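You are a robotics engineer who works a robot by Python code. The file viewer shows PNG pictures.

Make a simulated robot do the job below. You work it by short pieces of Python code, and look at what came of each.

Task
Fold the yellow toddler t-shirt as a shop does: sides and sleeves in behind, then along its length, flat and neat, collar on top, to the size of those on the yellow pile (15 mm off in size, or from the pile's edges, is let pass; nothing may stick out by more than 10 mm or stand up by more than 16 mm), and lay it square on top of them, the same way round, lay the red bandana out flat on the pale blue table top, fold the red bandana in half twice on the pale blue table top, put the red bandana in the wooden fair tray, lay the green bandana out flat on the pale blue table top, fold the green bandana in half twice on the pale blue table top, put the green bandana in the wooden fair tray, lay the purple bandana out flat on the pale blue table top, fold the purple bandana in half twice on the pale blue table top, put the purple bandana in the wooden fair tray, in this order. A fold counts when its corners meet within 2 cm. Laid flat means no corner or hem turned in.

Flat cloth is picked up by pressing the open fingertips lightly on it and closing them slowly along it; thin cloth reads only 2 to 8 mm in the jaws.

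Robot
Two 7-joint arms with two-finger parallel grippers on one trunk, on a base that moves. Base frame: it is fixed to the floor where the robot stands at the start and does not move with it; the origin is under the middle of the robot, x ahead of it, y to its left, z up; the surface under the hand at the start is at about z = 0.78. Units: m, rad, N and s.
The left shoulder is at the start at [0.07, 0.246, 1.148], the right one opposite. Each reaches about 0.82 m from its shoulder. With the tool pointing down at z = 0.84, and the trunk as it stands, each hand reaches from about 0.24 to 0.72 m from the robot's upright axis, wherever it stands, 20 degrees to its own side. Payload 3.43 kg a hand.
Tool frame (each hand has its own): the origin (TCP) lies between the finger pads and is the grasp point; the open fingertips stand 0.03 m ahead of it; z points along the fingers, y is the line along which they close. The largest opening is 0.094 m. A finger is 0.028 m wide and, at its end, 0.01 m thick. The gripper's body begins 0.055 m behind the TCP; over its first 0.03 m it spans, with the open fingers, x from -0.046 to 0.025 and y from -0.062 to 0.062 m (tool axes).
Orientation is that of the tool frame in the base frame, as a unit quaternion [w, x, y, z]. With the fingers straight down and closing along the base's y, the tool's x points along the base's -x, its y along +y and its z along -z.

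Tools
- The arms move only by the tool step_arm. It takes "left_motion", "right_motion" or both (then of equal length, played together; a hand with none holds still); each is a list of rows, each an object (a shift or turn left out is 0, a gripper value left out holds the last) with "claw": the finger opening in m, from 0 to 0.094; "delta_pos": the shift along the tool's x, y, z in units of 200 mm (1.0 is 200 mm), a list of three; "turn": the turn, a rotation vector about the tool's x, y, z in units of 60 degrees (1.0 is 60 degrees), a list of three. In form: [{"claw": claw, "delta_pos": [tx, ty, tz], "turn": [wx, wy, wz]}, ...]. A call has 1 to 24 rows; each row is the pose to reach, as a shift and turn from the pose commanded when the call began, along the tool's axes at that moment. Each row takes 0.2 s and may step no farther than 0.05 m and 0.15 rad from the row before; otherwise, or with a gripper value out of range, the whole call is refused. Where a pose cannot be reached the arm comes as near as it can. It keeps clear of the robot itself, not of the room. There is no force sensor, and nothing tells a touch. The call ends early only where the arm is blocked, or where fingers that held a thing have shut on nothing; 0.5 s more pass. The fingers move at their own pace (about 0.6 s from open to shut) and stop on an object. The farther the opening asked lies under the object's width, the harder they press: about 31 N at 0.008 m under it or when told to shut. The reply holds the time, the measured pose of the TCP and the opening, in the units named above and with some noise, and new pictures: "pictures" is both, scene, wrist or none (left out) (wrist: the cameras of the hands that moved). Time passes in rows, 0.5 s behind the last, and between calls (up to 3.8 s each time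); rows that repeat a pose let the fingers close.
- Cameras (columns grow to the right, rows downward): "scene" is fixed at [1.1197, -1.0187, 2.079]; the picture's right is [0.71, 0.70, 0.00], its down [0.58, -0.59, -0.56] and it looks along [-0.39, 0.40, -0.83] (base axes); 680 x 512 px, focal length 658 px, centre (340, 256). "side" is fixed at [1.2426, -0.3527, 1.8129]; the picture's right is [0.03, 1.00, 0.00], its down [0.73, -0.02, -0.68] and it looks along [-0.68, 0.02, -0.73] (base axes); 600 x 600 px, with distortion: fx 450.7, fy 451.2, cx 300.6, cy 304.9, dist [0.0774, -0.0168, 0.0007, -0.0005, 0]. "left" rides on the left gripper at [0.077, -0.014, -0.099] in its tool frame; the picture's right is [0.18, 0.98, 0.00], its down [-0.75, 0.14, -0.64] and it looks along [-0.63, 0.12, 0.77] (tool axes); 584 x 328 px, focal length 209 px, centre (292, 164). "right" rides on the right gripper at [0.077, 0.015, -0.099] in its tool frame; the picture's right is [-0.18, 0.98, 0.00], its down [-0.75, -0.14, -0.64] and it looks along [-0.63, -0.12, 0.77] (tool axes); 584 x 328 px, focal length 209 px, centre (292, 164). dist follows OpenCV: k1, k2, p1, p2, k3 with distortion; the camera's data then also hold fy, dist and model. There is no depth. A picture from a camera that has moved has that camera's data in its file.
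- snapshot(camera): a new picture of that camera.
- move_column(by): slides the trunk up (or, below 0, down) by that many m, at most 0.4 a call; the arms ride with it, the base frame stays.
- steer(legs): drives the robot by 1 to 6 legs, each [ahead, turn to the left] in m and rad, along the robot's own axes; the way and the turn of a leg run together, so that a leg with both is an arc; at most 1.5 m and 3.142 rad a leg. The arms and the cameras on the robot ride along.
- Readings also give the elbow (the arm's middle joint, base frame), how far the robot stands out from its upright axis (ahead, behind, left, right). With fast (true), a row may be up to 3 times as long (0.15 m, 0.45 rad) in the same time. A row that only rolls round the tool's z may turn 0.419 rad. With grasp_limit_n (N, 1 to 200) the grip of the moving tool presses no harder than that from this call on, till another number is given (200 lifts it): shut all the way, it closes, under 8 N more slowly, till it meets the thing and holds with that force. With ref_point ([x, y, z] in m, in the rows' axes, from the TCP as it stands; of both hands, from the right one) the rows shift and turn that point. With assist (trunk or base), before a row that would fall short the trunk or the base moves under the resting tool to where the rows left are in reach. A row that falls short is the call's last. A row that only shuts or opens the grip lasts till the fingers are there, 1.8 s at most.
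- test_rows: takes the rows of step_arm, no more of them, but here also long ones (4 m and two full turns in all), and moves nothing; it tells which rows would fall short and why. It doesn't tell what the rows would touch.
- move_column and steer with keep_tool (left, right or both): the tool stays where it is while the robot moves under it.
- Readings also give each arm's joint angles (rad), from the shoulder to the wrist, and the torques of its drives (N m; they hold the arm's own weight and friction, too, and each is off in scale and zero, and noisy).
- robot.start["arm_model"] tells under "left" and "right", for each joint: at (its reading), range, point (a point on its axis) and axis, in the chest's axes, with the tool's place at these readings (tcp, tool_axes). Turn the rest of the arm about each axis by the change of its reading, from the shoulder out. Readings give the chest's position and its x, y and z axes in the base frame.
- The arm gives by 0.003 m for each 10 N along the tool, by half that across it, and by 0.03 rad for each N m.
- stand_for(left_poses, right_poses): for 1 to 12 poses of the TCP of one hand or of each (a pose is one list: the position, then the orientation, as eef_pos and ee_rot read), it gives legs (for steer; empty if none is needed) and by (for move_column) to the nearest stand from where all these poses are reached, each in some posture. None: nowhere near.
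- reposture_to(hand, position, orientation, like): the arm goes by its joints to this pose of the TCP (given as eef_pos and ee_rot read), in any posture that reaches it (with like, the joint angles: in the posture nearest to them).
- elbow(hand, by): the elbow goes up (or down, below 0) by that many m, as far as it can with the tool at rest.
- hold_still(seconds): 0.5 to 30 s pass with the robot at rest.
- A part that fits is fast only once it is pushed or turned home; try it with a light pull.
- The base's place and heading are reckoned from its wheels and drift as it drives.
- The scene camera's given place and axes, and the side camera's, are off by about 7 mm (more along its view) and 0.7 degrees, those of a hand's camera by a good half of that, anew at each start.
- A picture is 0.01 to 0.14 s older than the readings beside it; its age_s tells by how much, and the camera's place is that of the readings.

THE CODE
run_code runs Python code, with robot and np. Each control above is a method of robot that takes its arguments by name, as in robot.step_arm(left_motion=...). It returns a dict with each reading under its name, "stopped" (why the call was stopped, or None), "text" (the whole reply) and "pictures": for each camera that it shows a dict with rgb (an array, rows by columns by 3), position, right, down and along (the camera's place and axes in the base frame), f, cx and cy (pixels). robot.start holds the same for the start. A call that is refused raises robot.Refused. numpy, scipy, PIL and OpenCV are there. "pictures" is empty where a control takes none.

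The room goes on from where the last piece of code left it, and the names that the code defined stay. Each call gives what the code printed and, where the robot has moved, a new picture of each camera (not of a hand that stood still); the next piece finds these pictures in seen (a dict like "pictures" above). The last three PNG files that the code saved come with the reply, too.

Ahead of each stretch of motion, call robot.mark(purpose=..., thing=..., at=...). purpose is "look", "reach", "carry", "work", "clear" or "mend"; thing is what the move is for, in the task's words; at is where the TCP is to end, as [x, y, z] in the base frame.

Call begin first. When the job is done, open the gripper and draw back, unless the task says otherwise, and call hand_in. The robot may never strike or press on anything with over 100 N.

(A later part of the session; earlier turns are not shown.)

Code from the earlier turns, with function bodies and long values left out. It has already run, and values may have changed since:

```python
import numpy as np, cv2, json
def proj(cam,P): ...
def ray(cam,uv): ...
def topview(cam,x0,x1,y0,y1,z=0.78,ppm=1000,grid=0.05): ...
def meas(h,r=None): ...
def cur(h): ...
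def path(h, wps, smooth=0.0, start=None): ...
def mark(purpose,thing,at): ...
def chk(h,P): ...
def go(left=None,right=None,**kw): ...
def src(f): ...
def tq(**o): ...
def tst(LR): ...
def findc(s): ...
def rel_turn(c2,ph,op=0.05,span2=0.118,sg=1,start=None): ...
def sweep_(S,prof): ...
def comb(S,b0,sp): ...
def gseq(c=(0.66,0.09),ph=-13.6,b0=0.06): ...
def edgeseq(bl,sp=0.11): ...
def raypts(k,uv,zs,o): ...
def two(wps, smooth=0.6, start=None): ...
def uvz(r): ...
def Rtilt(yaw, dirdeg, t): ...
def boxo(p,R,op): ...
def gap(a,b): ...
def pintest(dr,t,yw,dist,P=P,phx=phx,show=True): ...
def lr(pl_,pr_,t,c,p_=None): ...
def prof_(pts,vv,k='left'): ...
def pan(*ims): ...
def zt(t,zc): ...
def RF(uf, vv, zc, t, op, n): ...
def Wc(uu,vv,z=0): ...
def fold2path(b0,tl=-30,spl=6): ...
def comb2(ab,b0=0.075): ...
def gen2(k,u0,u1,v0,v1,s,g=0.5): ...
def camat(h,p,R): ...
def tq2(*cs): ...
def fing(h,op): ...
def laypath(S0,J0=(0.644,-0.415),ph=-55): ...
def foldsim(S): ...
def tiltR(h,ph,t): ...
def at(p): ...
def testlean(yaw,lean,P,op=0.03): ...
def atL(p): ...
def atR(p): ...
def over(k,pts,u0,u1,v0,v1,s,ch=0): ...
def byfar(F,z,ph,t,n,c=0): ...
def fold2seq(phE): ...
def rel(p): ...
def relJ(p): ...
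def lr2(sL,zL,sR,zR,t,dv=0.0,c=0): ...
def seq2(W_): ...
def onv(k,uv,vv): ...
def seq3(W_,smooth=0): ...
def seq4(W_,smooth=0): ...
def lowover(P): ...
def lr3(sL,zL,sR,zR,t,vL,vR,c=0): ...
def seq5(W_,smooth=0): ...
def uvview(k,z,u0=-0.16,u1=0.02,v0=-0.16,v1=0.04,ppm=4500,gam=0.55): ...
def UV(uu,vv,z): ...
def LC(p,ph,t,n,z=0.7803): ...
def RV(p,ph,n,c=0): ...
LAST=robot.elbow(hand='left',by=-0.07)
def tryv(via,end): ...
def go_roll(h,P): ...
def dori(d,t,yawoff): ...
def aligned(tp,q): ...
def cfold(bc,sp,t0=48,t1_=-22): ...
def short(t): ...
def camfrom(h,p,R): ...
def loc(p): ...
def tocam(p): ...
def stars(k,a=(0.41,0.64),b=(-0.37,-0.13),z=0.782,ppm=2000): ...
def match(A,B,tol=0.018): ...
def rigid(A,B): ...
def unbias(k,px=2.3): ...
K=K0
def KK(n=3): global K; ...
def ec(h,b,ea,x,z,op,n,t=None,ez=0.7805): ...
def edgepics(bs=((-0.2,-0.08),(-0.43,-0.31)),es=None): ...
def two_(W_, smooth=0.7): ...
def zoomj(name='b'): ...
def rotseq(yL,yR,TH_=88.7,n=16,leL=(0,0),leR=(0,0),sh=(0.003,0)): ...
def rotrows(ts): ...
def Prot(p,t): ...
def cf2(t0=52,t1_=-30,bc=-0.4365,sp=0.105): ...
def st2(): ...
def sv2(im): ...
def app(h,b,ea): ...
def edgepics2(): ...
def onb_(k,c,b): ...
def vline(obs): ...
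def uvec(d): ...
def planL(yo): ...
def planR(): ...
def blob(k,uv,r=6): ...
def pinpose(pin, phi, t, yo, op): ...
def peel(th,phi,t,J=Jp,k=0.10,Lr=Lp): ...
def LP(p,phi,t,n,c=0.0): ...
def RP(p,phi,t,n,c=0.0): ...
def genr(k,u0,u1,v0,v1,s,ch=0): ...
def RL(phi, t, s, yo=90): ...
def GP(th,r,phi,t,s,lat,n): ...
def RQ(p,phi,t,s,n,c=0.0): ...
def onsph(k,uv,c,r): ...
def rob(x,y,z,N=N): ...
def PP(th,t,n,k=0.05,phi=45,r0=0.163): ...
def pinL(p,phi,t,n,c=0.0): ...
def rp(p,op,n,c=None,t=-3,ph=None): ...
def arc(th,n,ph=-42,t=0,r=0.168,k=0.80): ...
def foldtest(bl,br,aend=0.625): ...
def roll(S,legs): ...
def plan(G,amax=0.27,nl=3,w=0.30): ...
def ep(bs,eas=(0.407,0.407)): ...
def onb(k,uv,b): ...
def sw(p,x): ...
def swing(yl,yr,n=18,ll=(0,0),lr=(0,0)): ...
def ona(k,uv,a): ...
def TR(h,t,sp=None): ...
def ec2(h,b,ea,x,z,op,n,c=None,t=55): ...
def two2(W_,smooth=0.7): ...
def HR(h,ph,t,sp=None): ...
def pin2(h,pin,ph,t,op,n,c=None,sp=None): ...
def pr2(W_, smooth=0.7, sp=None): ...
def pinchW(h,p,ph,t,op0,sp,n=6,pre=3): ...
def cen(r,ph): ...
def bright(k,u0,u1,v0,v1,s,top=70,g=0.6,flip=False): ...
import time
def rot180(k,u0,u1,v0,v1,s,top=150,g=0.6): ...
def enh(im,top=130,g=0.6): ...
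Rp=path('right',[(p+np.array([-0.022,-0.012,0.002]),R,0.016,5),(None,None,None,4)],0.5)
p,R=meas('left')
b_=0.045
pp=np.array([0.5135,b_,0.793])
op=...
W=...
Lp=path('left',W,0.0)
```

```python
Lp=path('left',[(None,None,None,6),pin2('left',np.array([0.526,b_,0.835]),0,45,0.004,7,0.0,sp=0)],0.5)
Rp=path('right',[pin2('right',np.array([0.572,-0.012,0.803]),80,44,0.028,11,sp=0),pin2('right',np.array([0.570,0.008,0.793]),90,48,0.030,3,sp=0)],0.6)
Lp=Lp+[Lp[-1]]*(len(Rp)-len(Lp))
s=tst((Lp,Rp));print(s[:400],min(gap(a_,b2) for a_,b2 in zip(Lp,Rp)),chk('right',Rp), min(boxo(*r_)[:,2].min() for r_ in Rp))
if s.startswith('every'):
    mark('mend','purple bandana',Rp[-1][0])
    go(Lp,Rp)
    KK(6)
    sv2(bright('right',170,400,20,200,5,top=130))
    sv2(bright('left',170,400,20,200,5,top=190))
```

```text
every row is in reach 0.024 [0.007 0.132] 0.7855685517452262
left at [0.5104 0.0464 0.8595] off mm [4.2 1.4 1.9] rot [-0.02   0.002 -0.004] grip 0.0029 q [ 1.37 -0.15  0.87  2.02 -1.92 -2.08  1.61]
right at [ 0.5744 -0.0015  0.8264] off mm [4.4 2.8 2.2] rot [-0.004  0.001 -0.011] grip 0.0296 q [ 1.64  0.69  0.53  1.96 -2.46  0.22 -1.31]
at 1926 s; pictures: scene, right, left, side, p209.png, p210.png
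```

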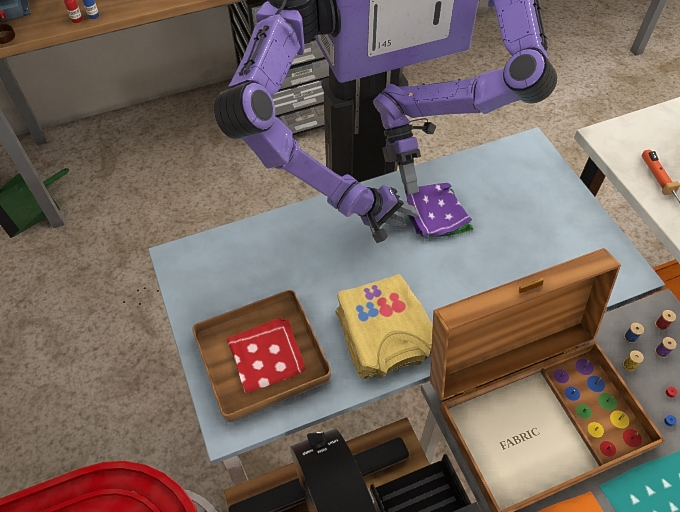

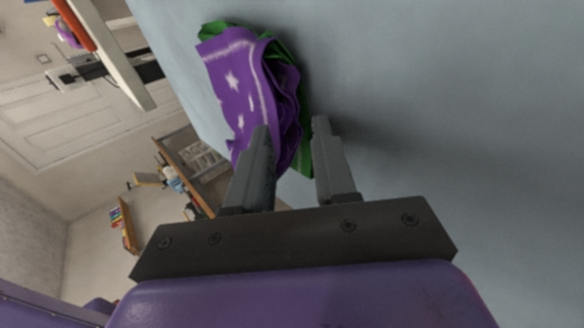

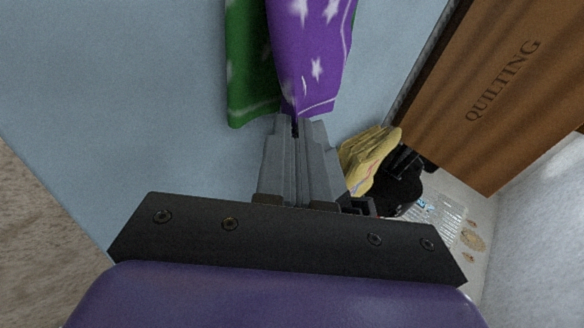

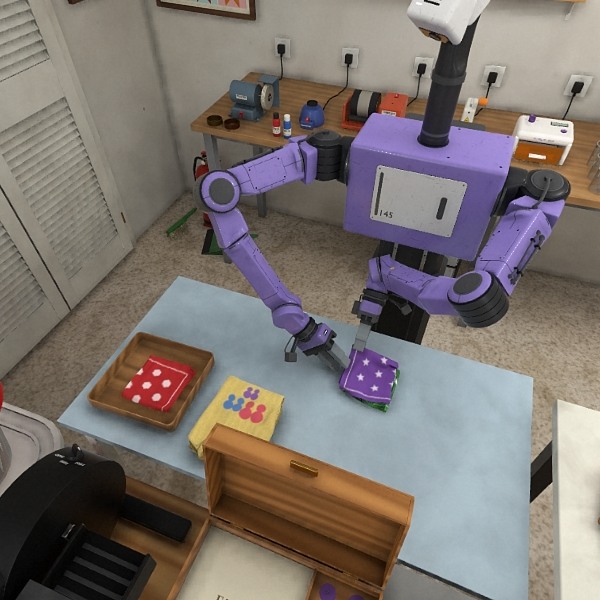

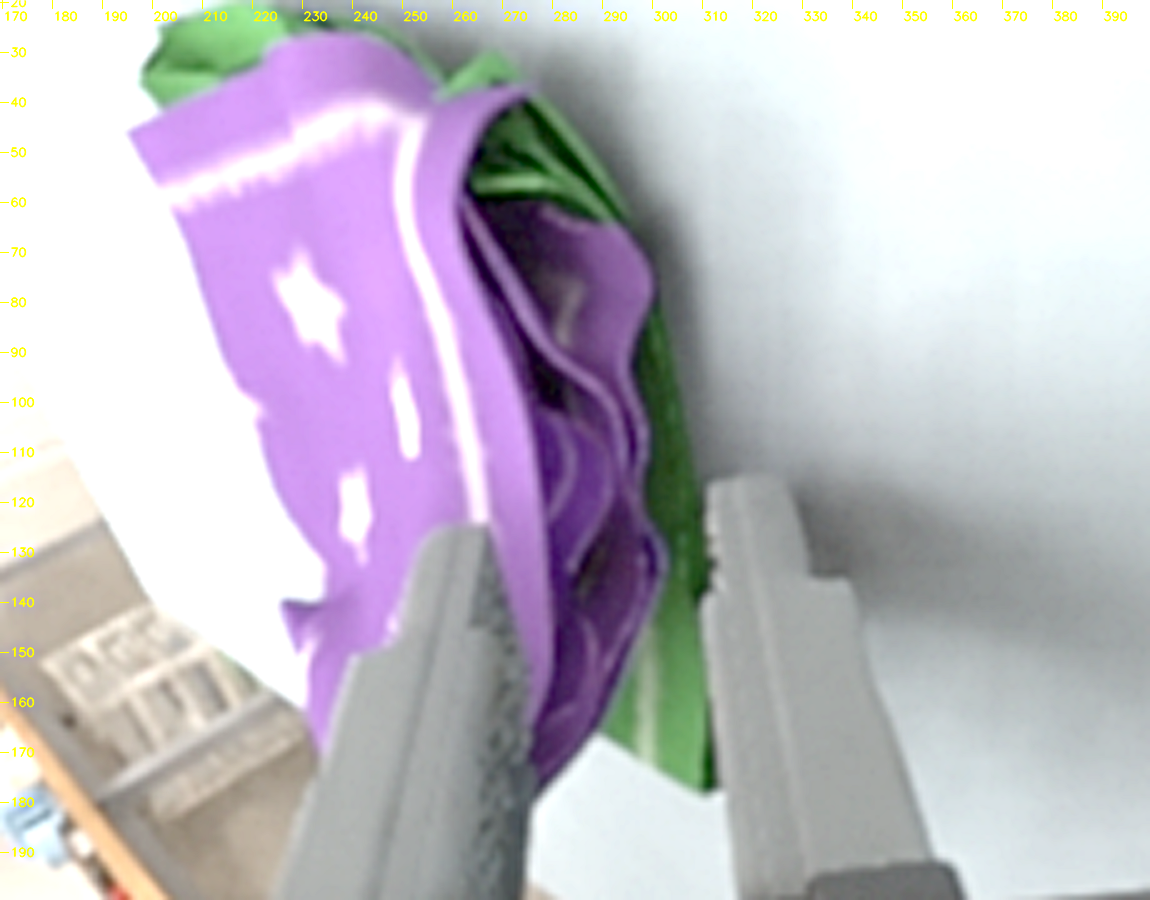

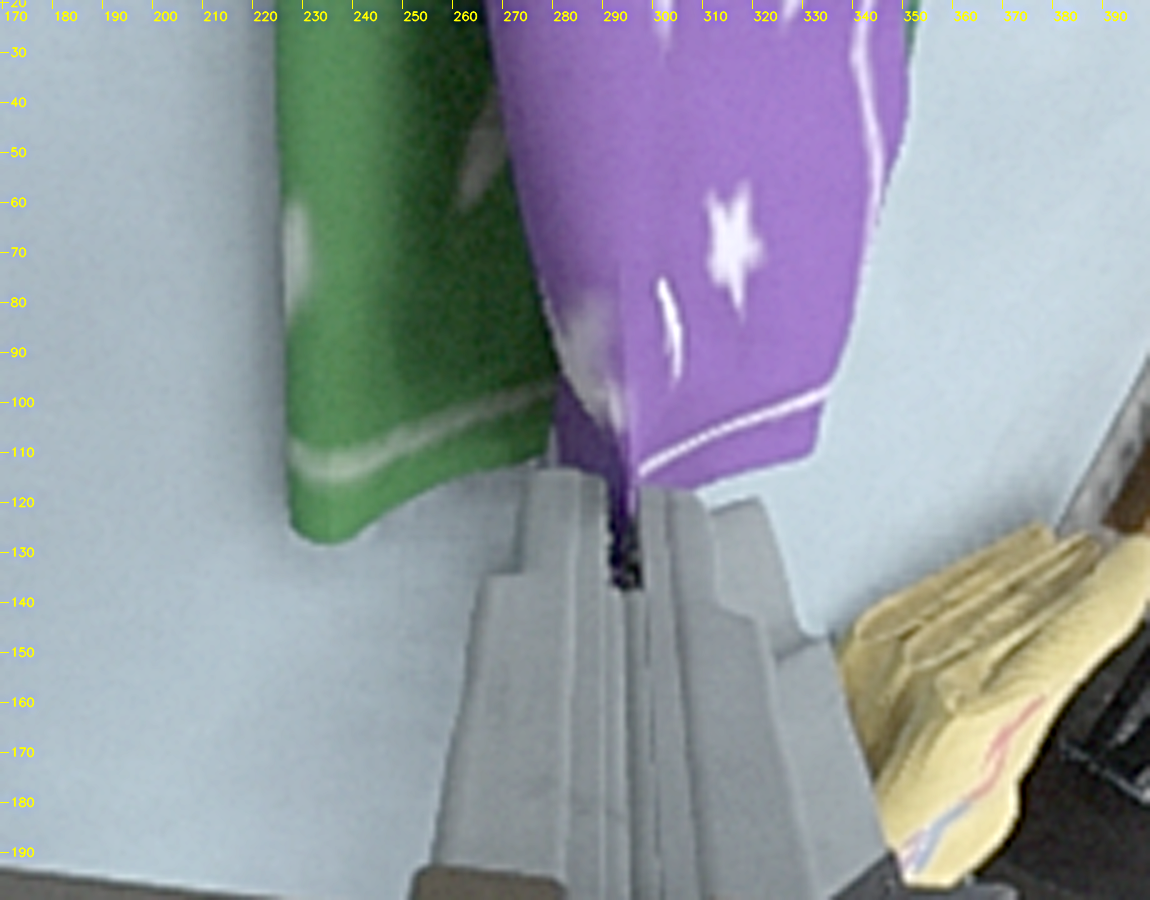

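```python
def onb(k,uv,b):
    r=ray(K[k],np.array(uv,float));t=(b-K[k]['position'][1])/r[1];return np.round(K[k]['position']+r*t,4)
for nm,b,pts in(('green edge',0.031,[(297,66),(302,85),(307,105),(309,120),(310,150),(310,178)]),('P4',0.025,[(295,67),(300,76)]),
   ('P4',0.028,[(296,95),(299,110),(297,120),(302,132),(296,147),(289,162)]),('P4',0.032,[(296,95),(299,110),(297,120),(302,132),(296,147),(289,162)]),
   ('P1',0.033,[(274,38),(262,58),(270,88),(277,115),(280,145)]),('P3',0.034,[(263,59),(278,88),(291,100)]),('X',0.037,[(263,56),(268,42),(268,30)])):
    print(nm,b,[onb('right',p,b)[[0,2]].tolist() for p in pts])
sv2(np.hstack([enh(topview(K[k],0.49,0.68,-0.01,0.18,0.795,3200,0.02),170) for k in('side','scene')]))
```

```text
green edge 0.031 [[0.6143, 0.7818], [0.6006, 0.78], [0.5842, 0.7782], [0.5712, 0.7785], [0.5432, 0.7828], [0.513, 0.7886]]
P4 0.025 [[0.6161, 0.7887], [0.6094, 0.7857]]
P4 0.028 [[0.5972, 0.7896], [0.5855, 0.7894], [0.579, 0.793], [0.5669, 0.7904], [0.5575, 0.7993], [0.5485, 0.8093]]
P4 0.032 [[0.5953, 0.7864], [0.5833, 0.7862], [0.5764, 0.79], [0.564, 0.7872], [0.5543, 0.7964], [0.545, 0.8068]]
P1 0.033 [[0.6342, 0.7945], [0.6263, 0.8065], [0.6078, 0.8062], [0.588, 0.8062], [0.5641, 0.8103]]
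P3 0.034 [[0.6254, 0.8053], [0.6051, 0.7993], [0.5927, 0.7904]]
X 0.037 [[0.6263, 0.8029], [0.6327, 0.7968], [0.6387, 0.7948]]
at 1926 s; pictures: p211.png
```

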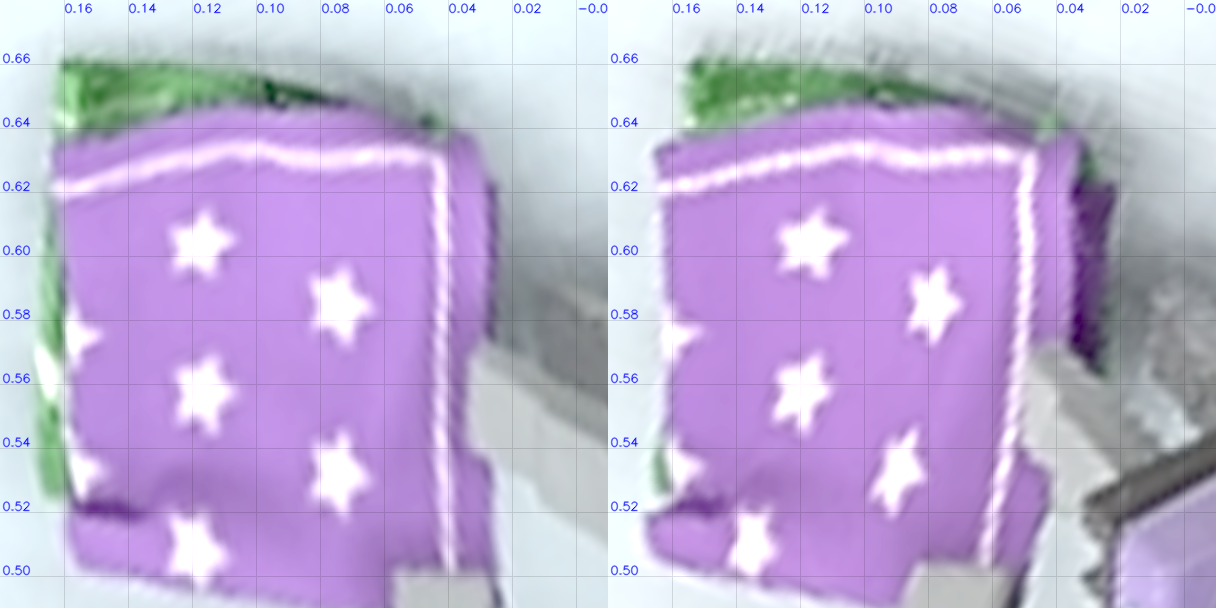

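```python
Lp=path('left',[pin2('left',np.array([0.533,b_,0.822]),0,45,0.004,3,0.0,sp=0),pin2('left',np.array([0.540,b_,0.800]),0,45,0.004,4,0.0,sp=0),pin2('left',np.array([0.540,b_,0.7868]),0,45,0.004,3,0.0,sp=0)],0.4)
Rp=path('right',[pin2('right',np.array([0.588,-0.004,0.796]),90,48,0.040,3,sp=0),pin2('right',np.array([0.602,-0.002,0.795]),90,48,0.046,3,sp=0),(None,None,None,4)],0.5)
s=tst((Lp,Rp));print(s[:400],min(gap(a_,b2) for a_,b2 in zip(Lp,Rp)))
if s.startswith('every'):
    mark('mend','purple bandana',Lp[-1][0])
    go(Lp,Rp)
    KK(6)
    sv2(bright('right',190,380,50,205,6,top=130))
    sv2(np.hstack([enh(topview(K[k],0.49,0.68,-0.01,0.18,0.795,3200,0.02),170) for k in('side','scene')]))
```

```text
every row is in reach 0.027
left at [0.5249 0.0457 0.8129] off mm [4.7 0.7 3.5] rot [-0.019 -0.004 -0.004] grip 0.0032 q [ 1.31 -0.18  0.78  1.87 -2.05 -1.93  1.56]
right at [ 0.6065 -0.0059  0.834 ] off mm [4.5 3.  1.8] rot [-0.005  0.002 -0.008] grip 0.0467 q [ 1.72  0.6   0.47  1.88 -2.48  0.34 -1.26]
at 1929 s; pictures: scene, right, left, side, p212.png, p213.png
```

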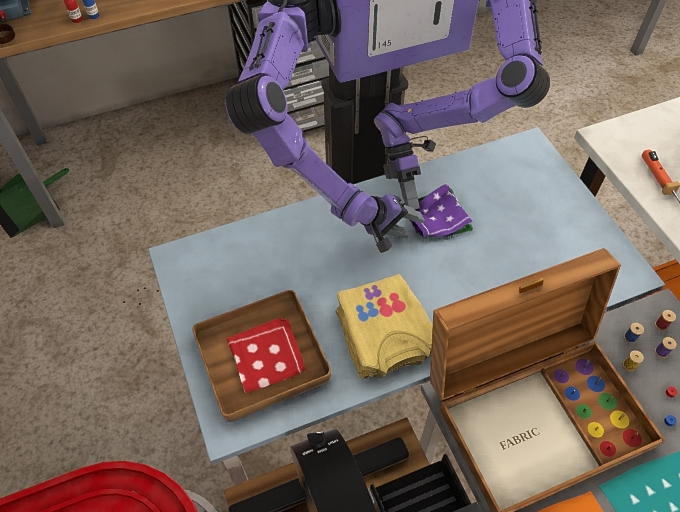

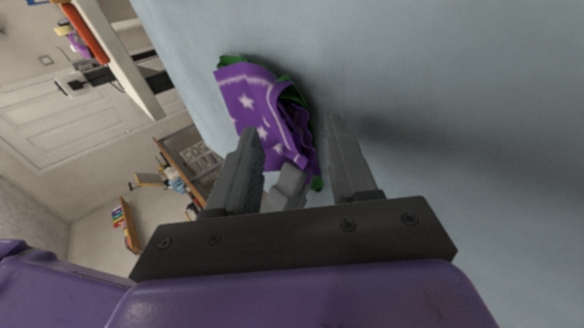

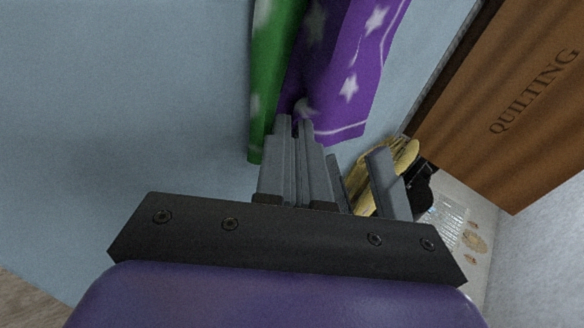

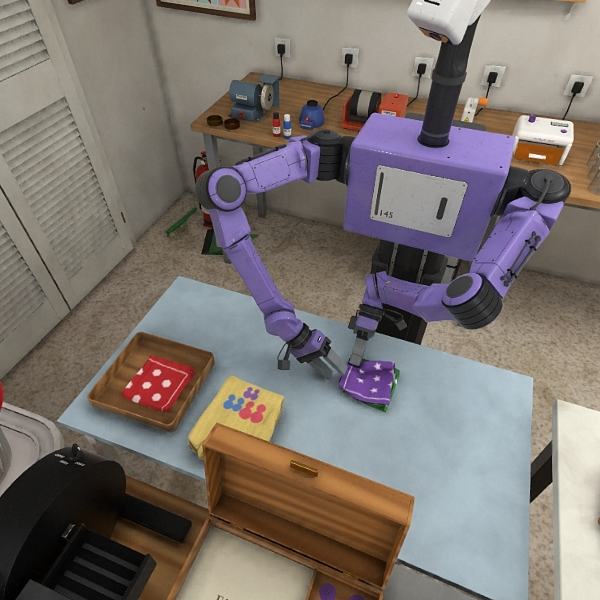

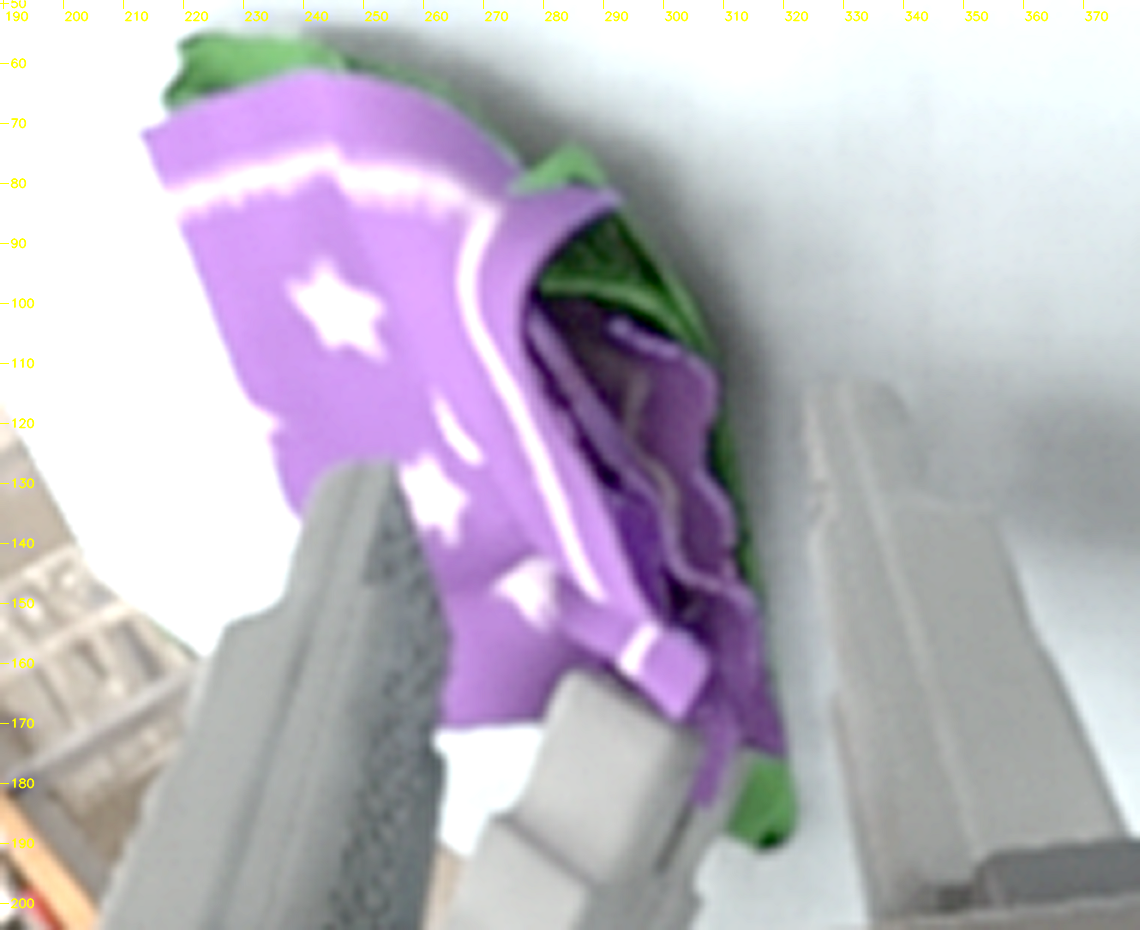

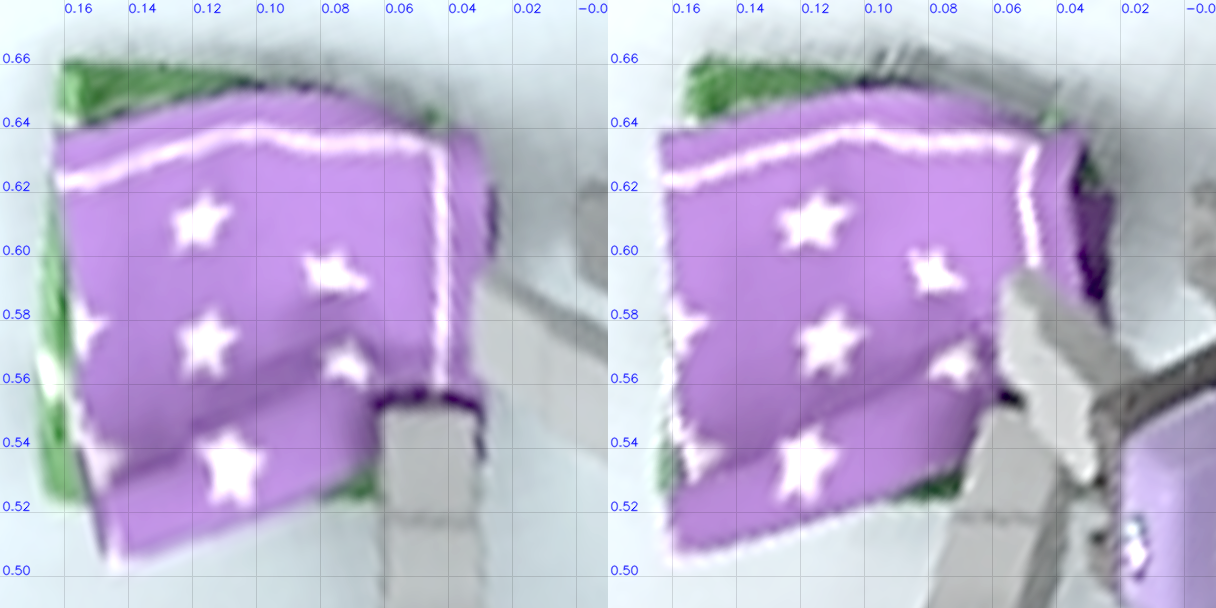

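```python
for nm,b,pts in(('green corner',0.030,[(318,191),(322,183)]),('loop',0.031,[(320,176),(313,175)]),('P4 tip',0.026,[(305,110),(309,115)]),('P4',0.03,[(306,128),(311,138),(315,150)]),('P3',0.034,[(278,102),(290,122),(299,135),(303,146)]),('P1',0.033,[(293,83),(277,100)]),('X',0.037,[(279,97),(285,74)])):
    print(nm,b,[onb('right',p,b)[[0,2]].tolist() for p in pts])
p,R=meas('left')
for y in(-0.0016,-0.0116):
    for x in(-0.014,0.014):
        q=p+R@np.array([x,y,0.03]);print(y,x,np.round(q,4),np.round(proj(K['right'],q),1),np.round(proj(K['left'],q),1))
sv2(bright('right',275,335,135,200,14,top=110))
sv2(bright('left',230,350,40,180,7,top=110))
```

```text
green corner 0.03 [[0.5156, 0.786], [0.5221, 0.7785]]
loop 0.031 [[0.5324, 0.7791], [0.5407, 0.7883]]
P4 tip 0.026 [[0.6137, 0.7894], [0.6079, 0.7861]]
P4 0.03 [[0.5957, 0.7881], [0.5834, 0.7843], [0.5685, 0.7816]]
P3 0.034 [[0.6262, 0.807], [0.6063, 0.8002], [0.5905, 0.7938], [0.5776, 0.7917]]
P1 0.033 [[0.6345, 0.7908], [0.6283, 0.8081]]
X 0.037 [[0.6279, 0.8031], [0.6414, 0.7934]]
-0.0016 -0.014 [0.545  0.0312 0.7909] [310.5 173.2] [285.2 149.8]
-0.0016 0.014 [0.5451 0.0592 0.7904] [292.6 162.5] [292.  116.1]
-0.0116 -0.014 [0.538  0.0311 0.7838] [316.3 174.5] [271.9 147.8]
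-0.0116 0.014 [0.5381 0.0591 0.7833] [298.5 164.1] [277.1 113.5]
at 1929 s; pictures: p214.png, p215.png
```

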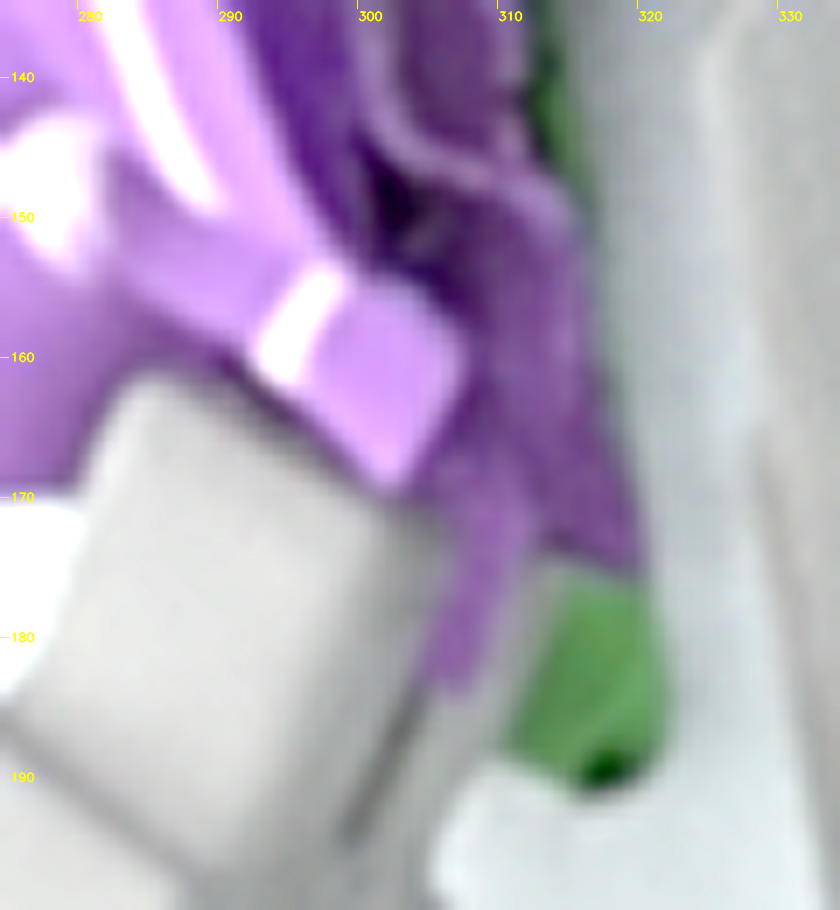

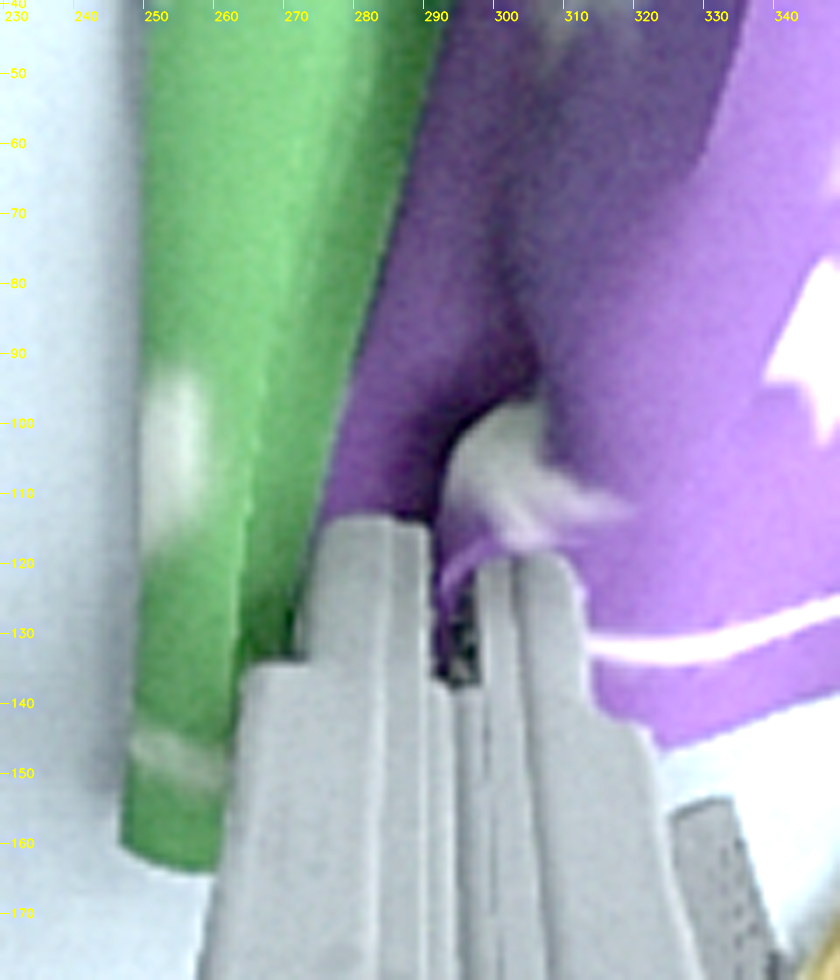

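```python
Lp=path('left',[pin2('left',np.array([0.538,b_,0.793]),0,45,0.004,2,0.0,sp=0),pin2('left',np.array([0.525,b_,0.795]),0,45,0.004,3,0.0,sp=0),pin2('left',np.array([0.525,b_,0.7855]),0,45,0.004,3,0.0,sp=0),
   pin2('left',np.array([0.525,b_,0.7855]),0,45,0.012,2,0.013,sp=0),pin2('left',np.array([0.525,b_,0.7852]),0,45,0.018,2,0.018,sp=0),(None,None,None,2)],0.0)
Rp=path('right',[(None,None,None,4),pin2('right',np.array([0.600,0.020,0.7965]),90,48,0.046,3,sp=0),pin2('right',np.array([0.600,0.0375,0.7955]),90,48,0.046,3,sp=0),pin2('right',np.array([0.600,0.0375,0.7875]),90,48,0.046,3,sp=0),(None,None,None,1)],0.0)
print(min(gap(a_,b2) for a_,b2 in zip(Lp,Rp)),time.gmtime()[3:5])
mark('mend','purple bandana',Rp[-1][0])
go(Lp,Rp)
KK(6)
sv2(bright('right',190,380,50,205,6,top=130))
sv2(bright('left',200,400,40,190,5,top=150))
```

```text
0.037 (16, 23)
left at [0.5133 0.0447 0.8172] off mm [ 3.2 -0.3  4.4] rot [-0.022 -0.007 -0.008] grip 0.0171 q [ 1.29 -0.19  0.78  1.89 -2.03 -1.98  1.59]
right at [0.6044 0.0333 0.8272] off mm [4.4 2.7 2.5] rot [-0.004 -0.001 -0.007] grip 0.0467 q [ 1.63  0.54  0.57  1.85 -2.4   0.25 -1.26]
at 1932 s; pictures: scene, right, left, side, p216.png, p217.png
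```

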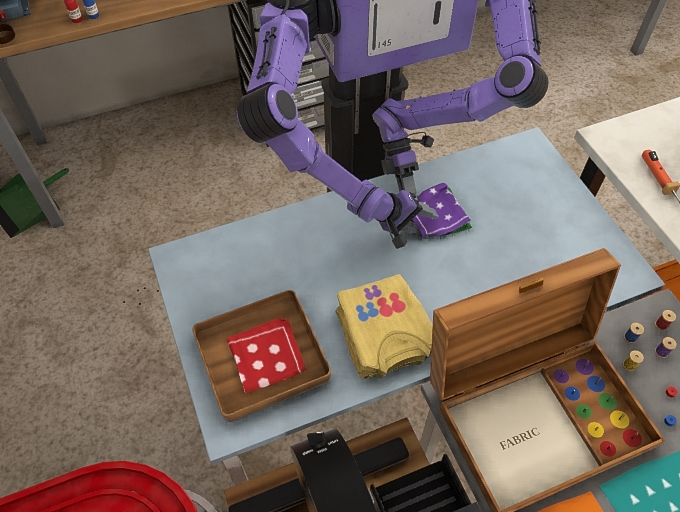

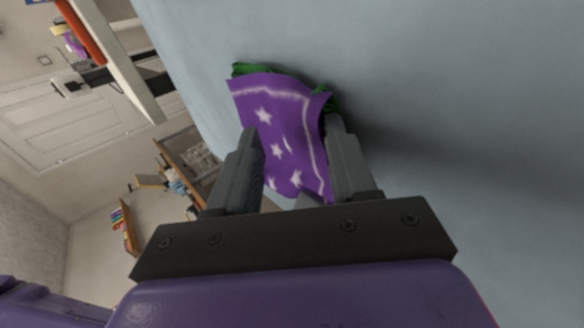

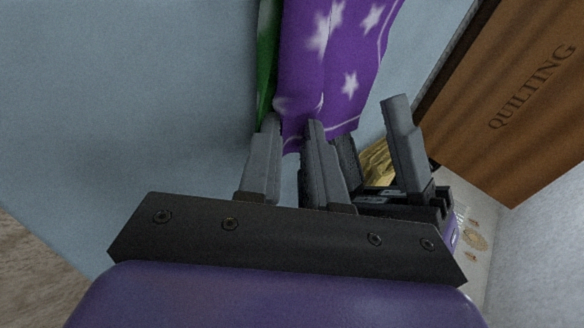

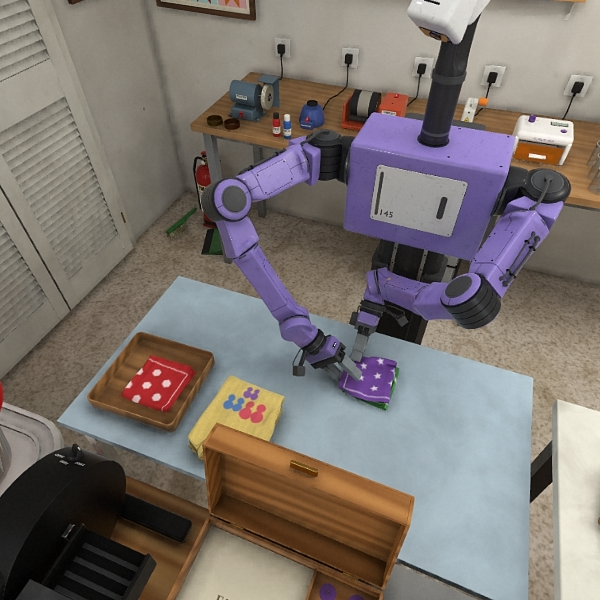

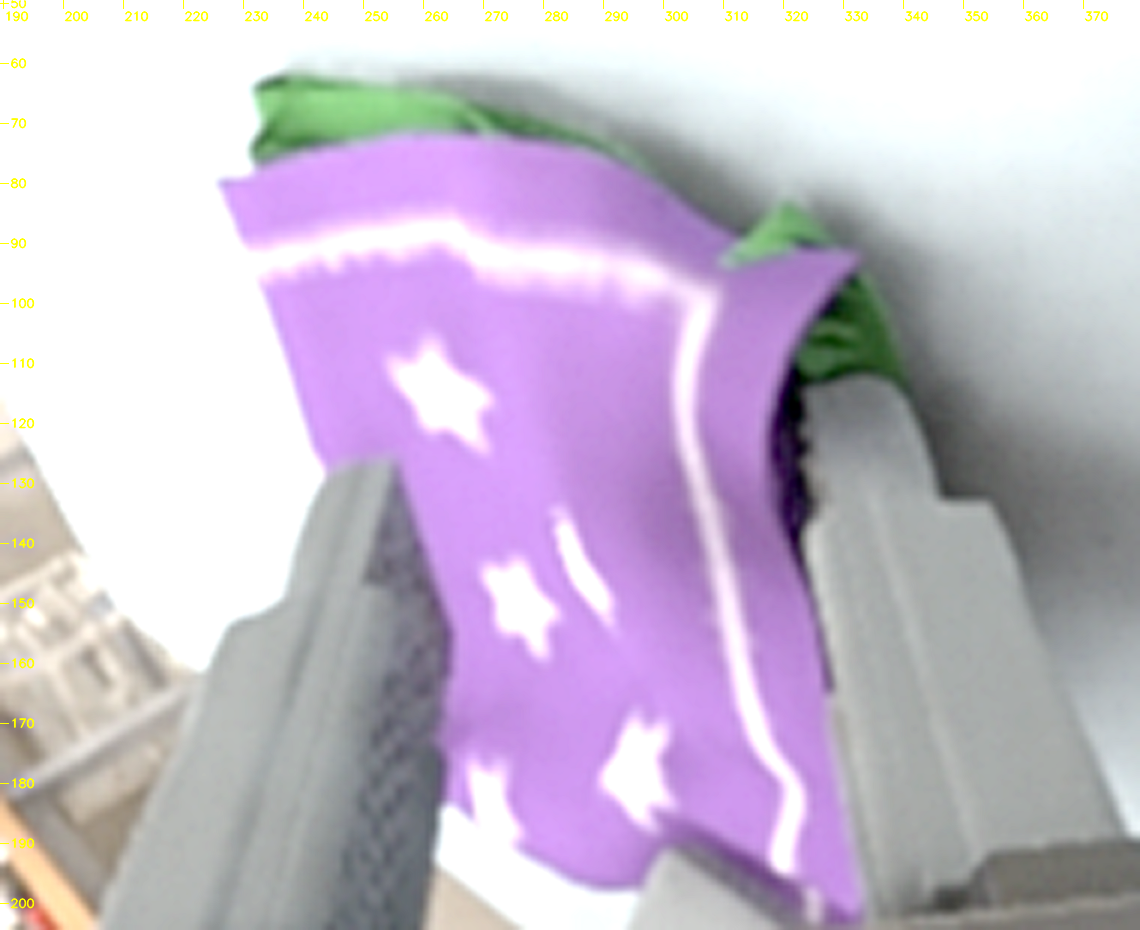

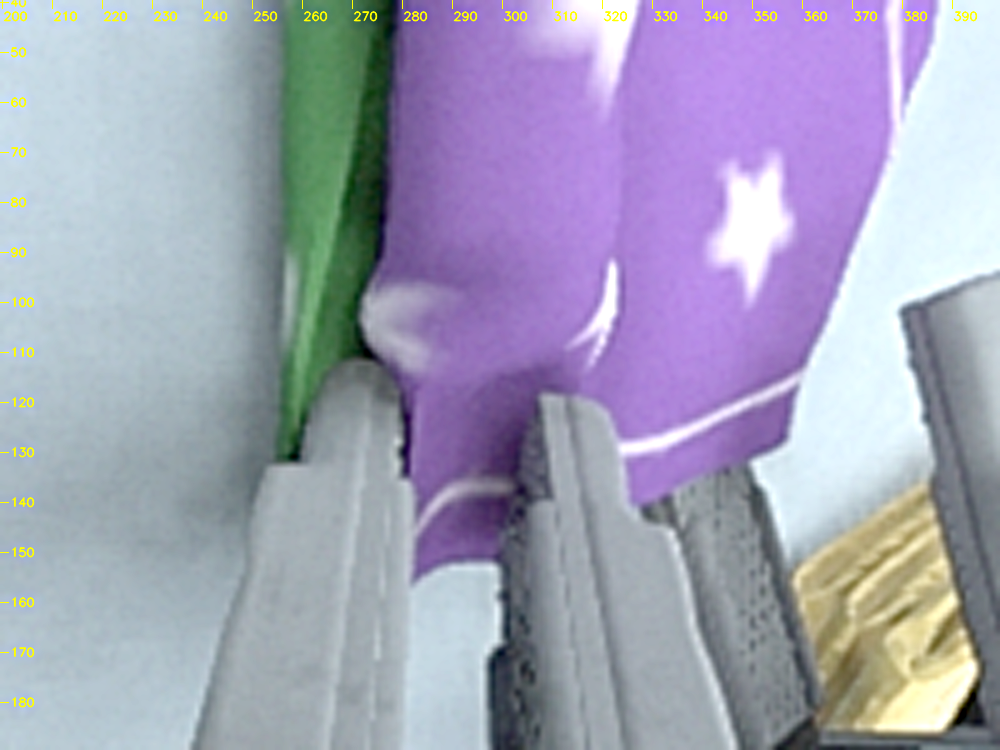

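```python
Rp=path('right',[pin2('right',np.array([0.601,0.0375,0.7868]),90,48,0.046,1,sp=0),pin2('right',np.array([0.627,0.040,0.7868]),90,48,0.046,8,sp=0),(None,None,None,1)],0.0)
mark('mend','purple bandana',Rp[-1][0])
go(None,Rp)
KK(4);im1=bright('right',230,370,60,200,5,top=130)
Rp=path('right',[pin2('right',np.array([0.627,0.038,0.7925]),90,48,0.046,2,sp=0),pin2('right',np.array([0.624,0.022,0.795]),90,48,0.046,3,sp=0),pin2('right',np.array([0.606,-0.002,0.796]),90,48,0.046,3,sp=0)],0.0)
go(None,Rp)
KK(6)
sv2(np.hstack([im1,bright('right',220,360,50,190,5,top=130)]))
sv2(bright('right',250,330,55,135,12,top=100))
sv2(np.hstack([enh(topview(K[k],0.49,0.68,-0.01,0.18,0.795,3200,0.02),170) for k in('side','scene')]))
```

```text
right at [0.6309 0.0354 0.8262] off mm [3.9 2.3 2.2] rot [-0.005  0.002 -0.008] grip 0.0467 q [ 1.66  0.45  0.53  1.76 -2.42  0.35 -1.22]
right at [ 0.6096 -0.0061  0.836 ] off mm [3.6 2.8 2.8] rot [-0.005  0.    -0.008] grip 0.0467 q [ 1.73  0.58  0.45  1.87 -2.45  0.36 -1.28]
at 1937 s; pictures: scene, right, side, p218.png, p219.png, p220.png
```

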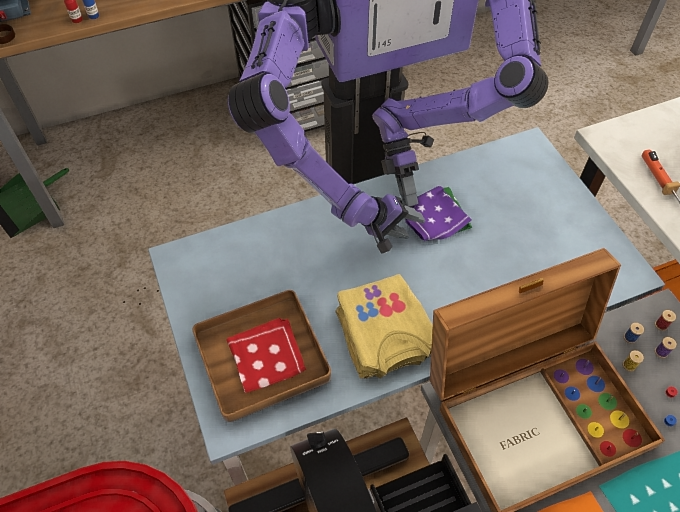

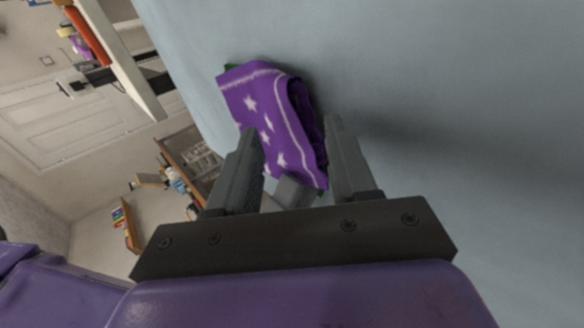

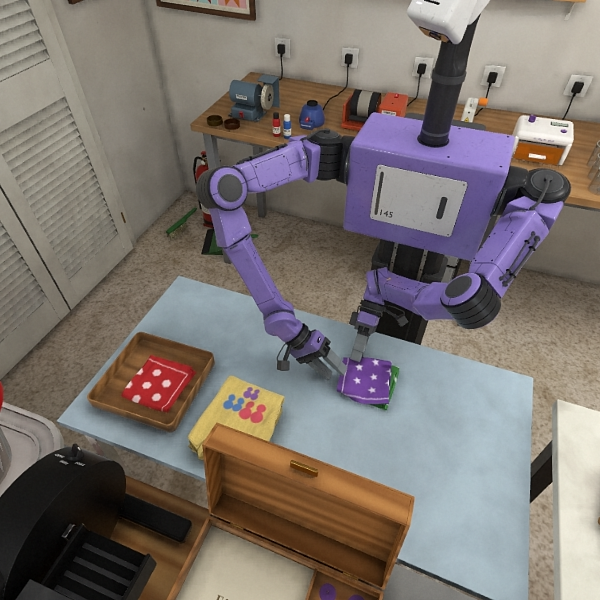

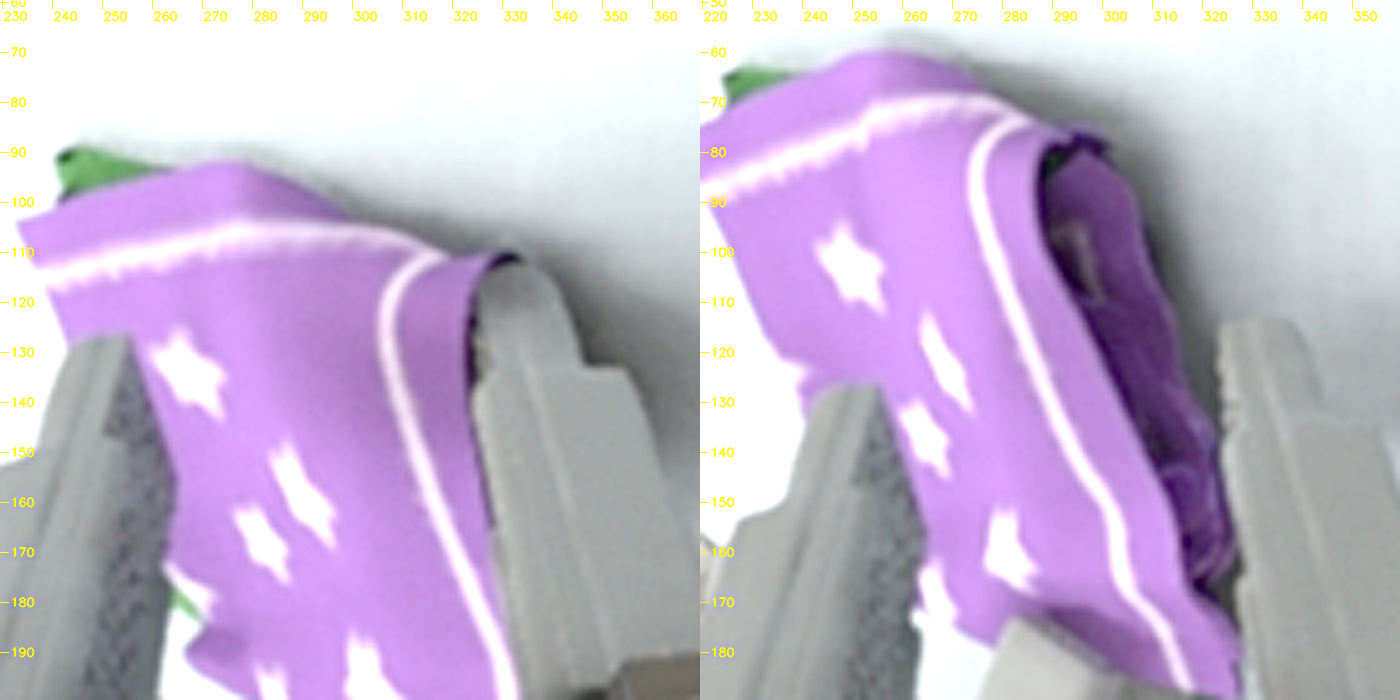

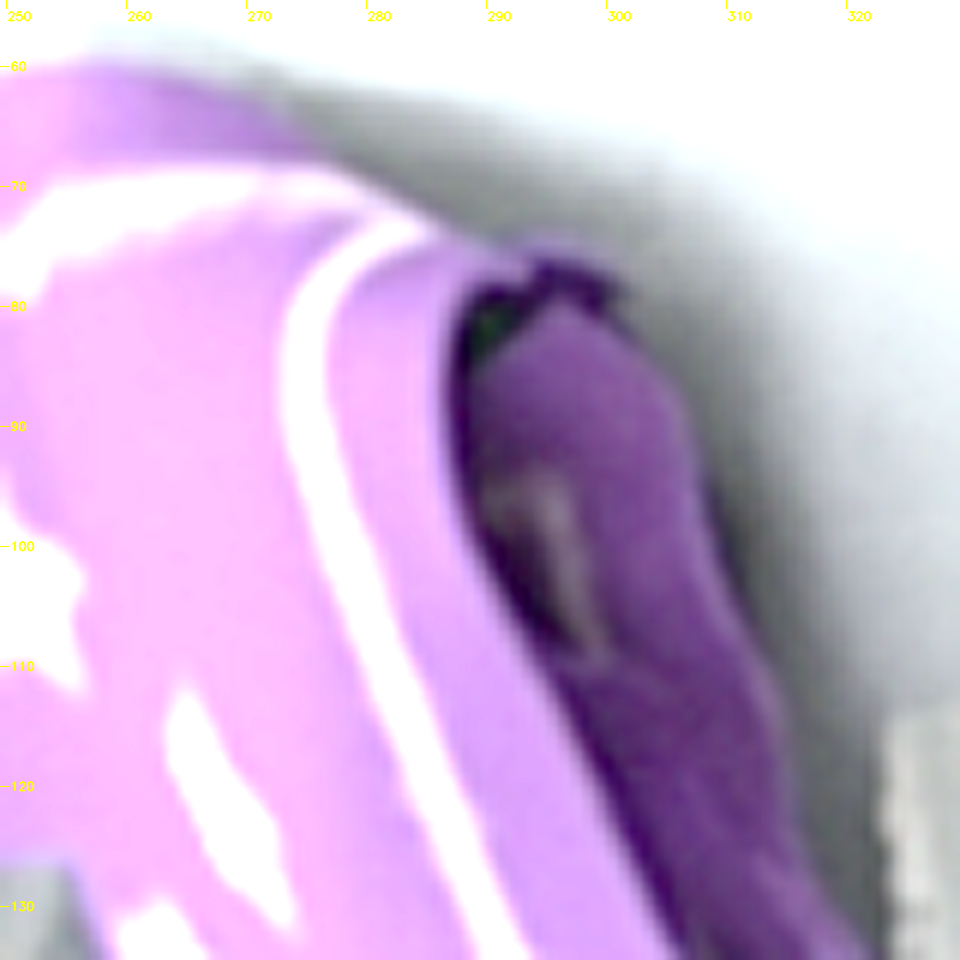

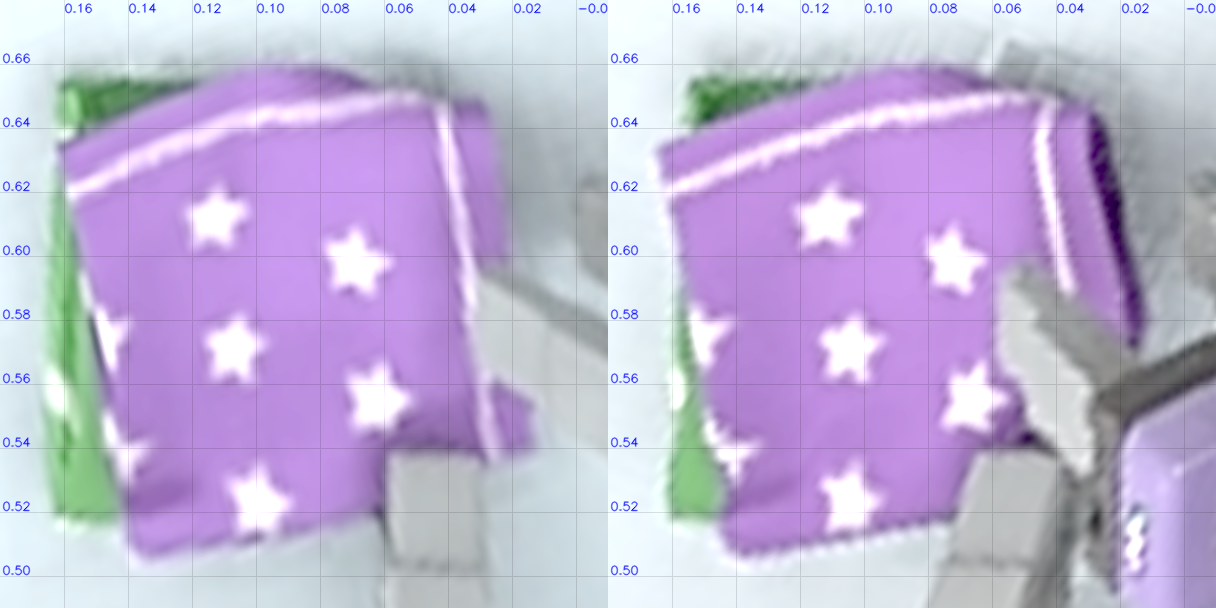

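```python
for f in (ec,ec2,pinpose,two_,two2): print(src(f))
Lp=path('left',[pin2('left',np.array([0.521,b_,0.7895]),0,45,0.020,1,sp=0),pin2('left',np.array([0.500,b_,0.791]),0,45,0.024,3,sp=0),pin2('left',np.array([0.492,0.075,0.825]),-12,40,0.026,3,sp=0),
   pin2('left',np.array([0.578,0.185,0.822]),-90,25,0.040,11,sp=0)],0.6)
Rp=path('right',[(None,None,None,7),pin2('right',np.array([0.556,-0.020,0.797]),90,54,0.060,6,sp=0),(None,None,None,5)],0.6)
s=tst((Lp,Rp));print(s[:400],min(gap(a_,b2) for a_,b2 in zip(Lp,Rp)),chk('left',Lp),min(boxo(*r_)[:,2].min() for r_ in Rp))
if s.startswith('every'):
    mark('reach','green and purple bandanas',Lp[-1][0])
    go(Lp,Rp)
    KK(8)
    sv2(bright('right',200,340,0,120,8,top=110))
    sv2(bright('left',180,420,20,200,5,top=170))
    sv2(np.hstack([enh(topview(K[k],0.49,0.68,-0.01,0.18,0.795,3200,0.02),170) for k in('side','scene')]))
```

```text
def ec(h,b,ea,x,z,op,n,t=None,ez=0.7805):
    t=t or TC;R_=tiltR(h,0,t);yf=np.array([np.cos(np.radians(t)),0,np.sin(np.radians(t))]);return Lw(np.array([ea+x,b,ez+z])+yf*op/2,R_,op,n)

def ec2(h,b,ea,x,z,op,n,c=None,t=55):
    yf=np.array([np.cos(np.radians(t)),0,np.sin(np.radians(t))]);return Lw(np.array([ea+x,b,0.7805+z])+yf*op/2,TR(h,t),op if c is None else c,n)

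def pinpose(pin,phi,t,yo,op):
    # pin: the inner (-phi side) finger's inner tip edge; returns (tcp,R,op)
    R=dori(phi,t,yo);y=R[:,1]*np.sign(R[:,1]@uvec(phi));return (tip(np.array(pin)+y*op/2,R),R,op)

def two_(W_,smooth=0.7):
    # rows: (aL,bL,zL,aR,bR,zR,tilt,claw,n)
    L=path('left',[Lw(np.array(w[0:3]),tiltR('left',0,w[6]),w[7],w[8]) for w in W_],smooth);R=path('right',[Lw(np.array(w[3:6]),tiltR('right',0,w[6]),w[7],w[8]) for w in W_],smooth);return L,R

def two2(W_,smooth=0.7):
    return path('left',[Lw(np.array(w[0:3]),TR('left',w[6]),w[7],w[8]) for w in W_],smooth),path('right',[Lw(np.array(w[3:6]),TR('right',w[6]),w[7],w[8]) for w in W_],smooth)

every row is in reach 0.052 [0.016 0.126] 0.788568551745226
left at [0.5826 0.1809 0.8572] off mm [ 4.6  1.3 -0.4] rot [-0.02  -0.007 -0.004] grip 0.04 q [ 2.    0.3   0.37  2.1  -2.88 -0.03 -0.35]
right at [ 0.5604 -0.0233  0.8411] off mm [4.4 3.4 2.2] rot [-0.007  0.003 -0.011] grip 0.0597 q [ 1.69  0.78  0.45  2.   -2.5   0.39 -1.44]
at 1941 s; pictures: scene, right, left, side, p221.png, p222.png, p223.png
```

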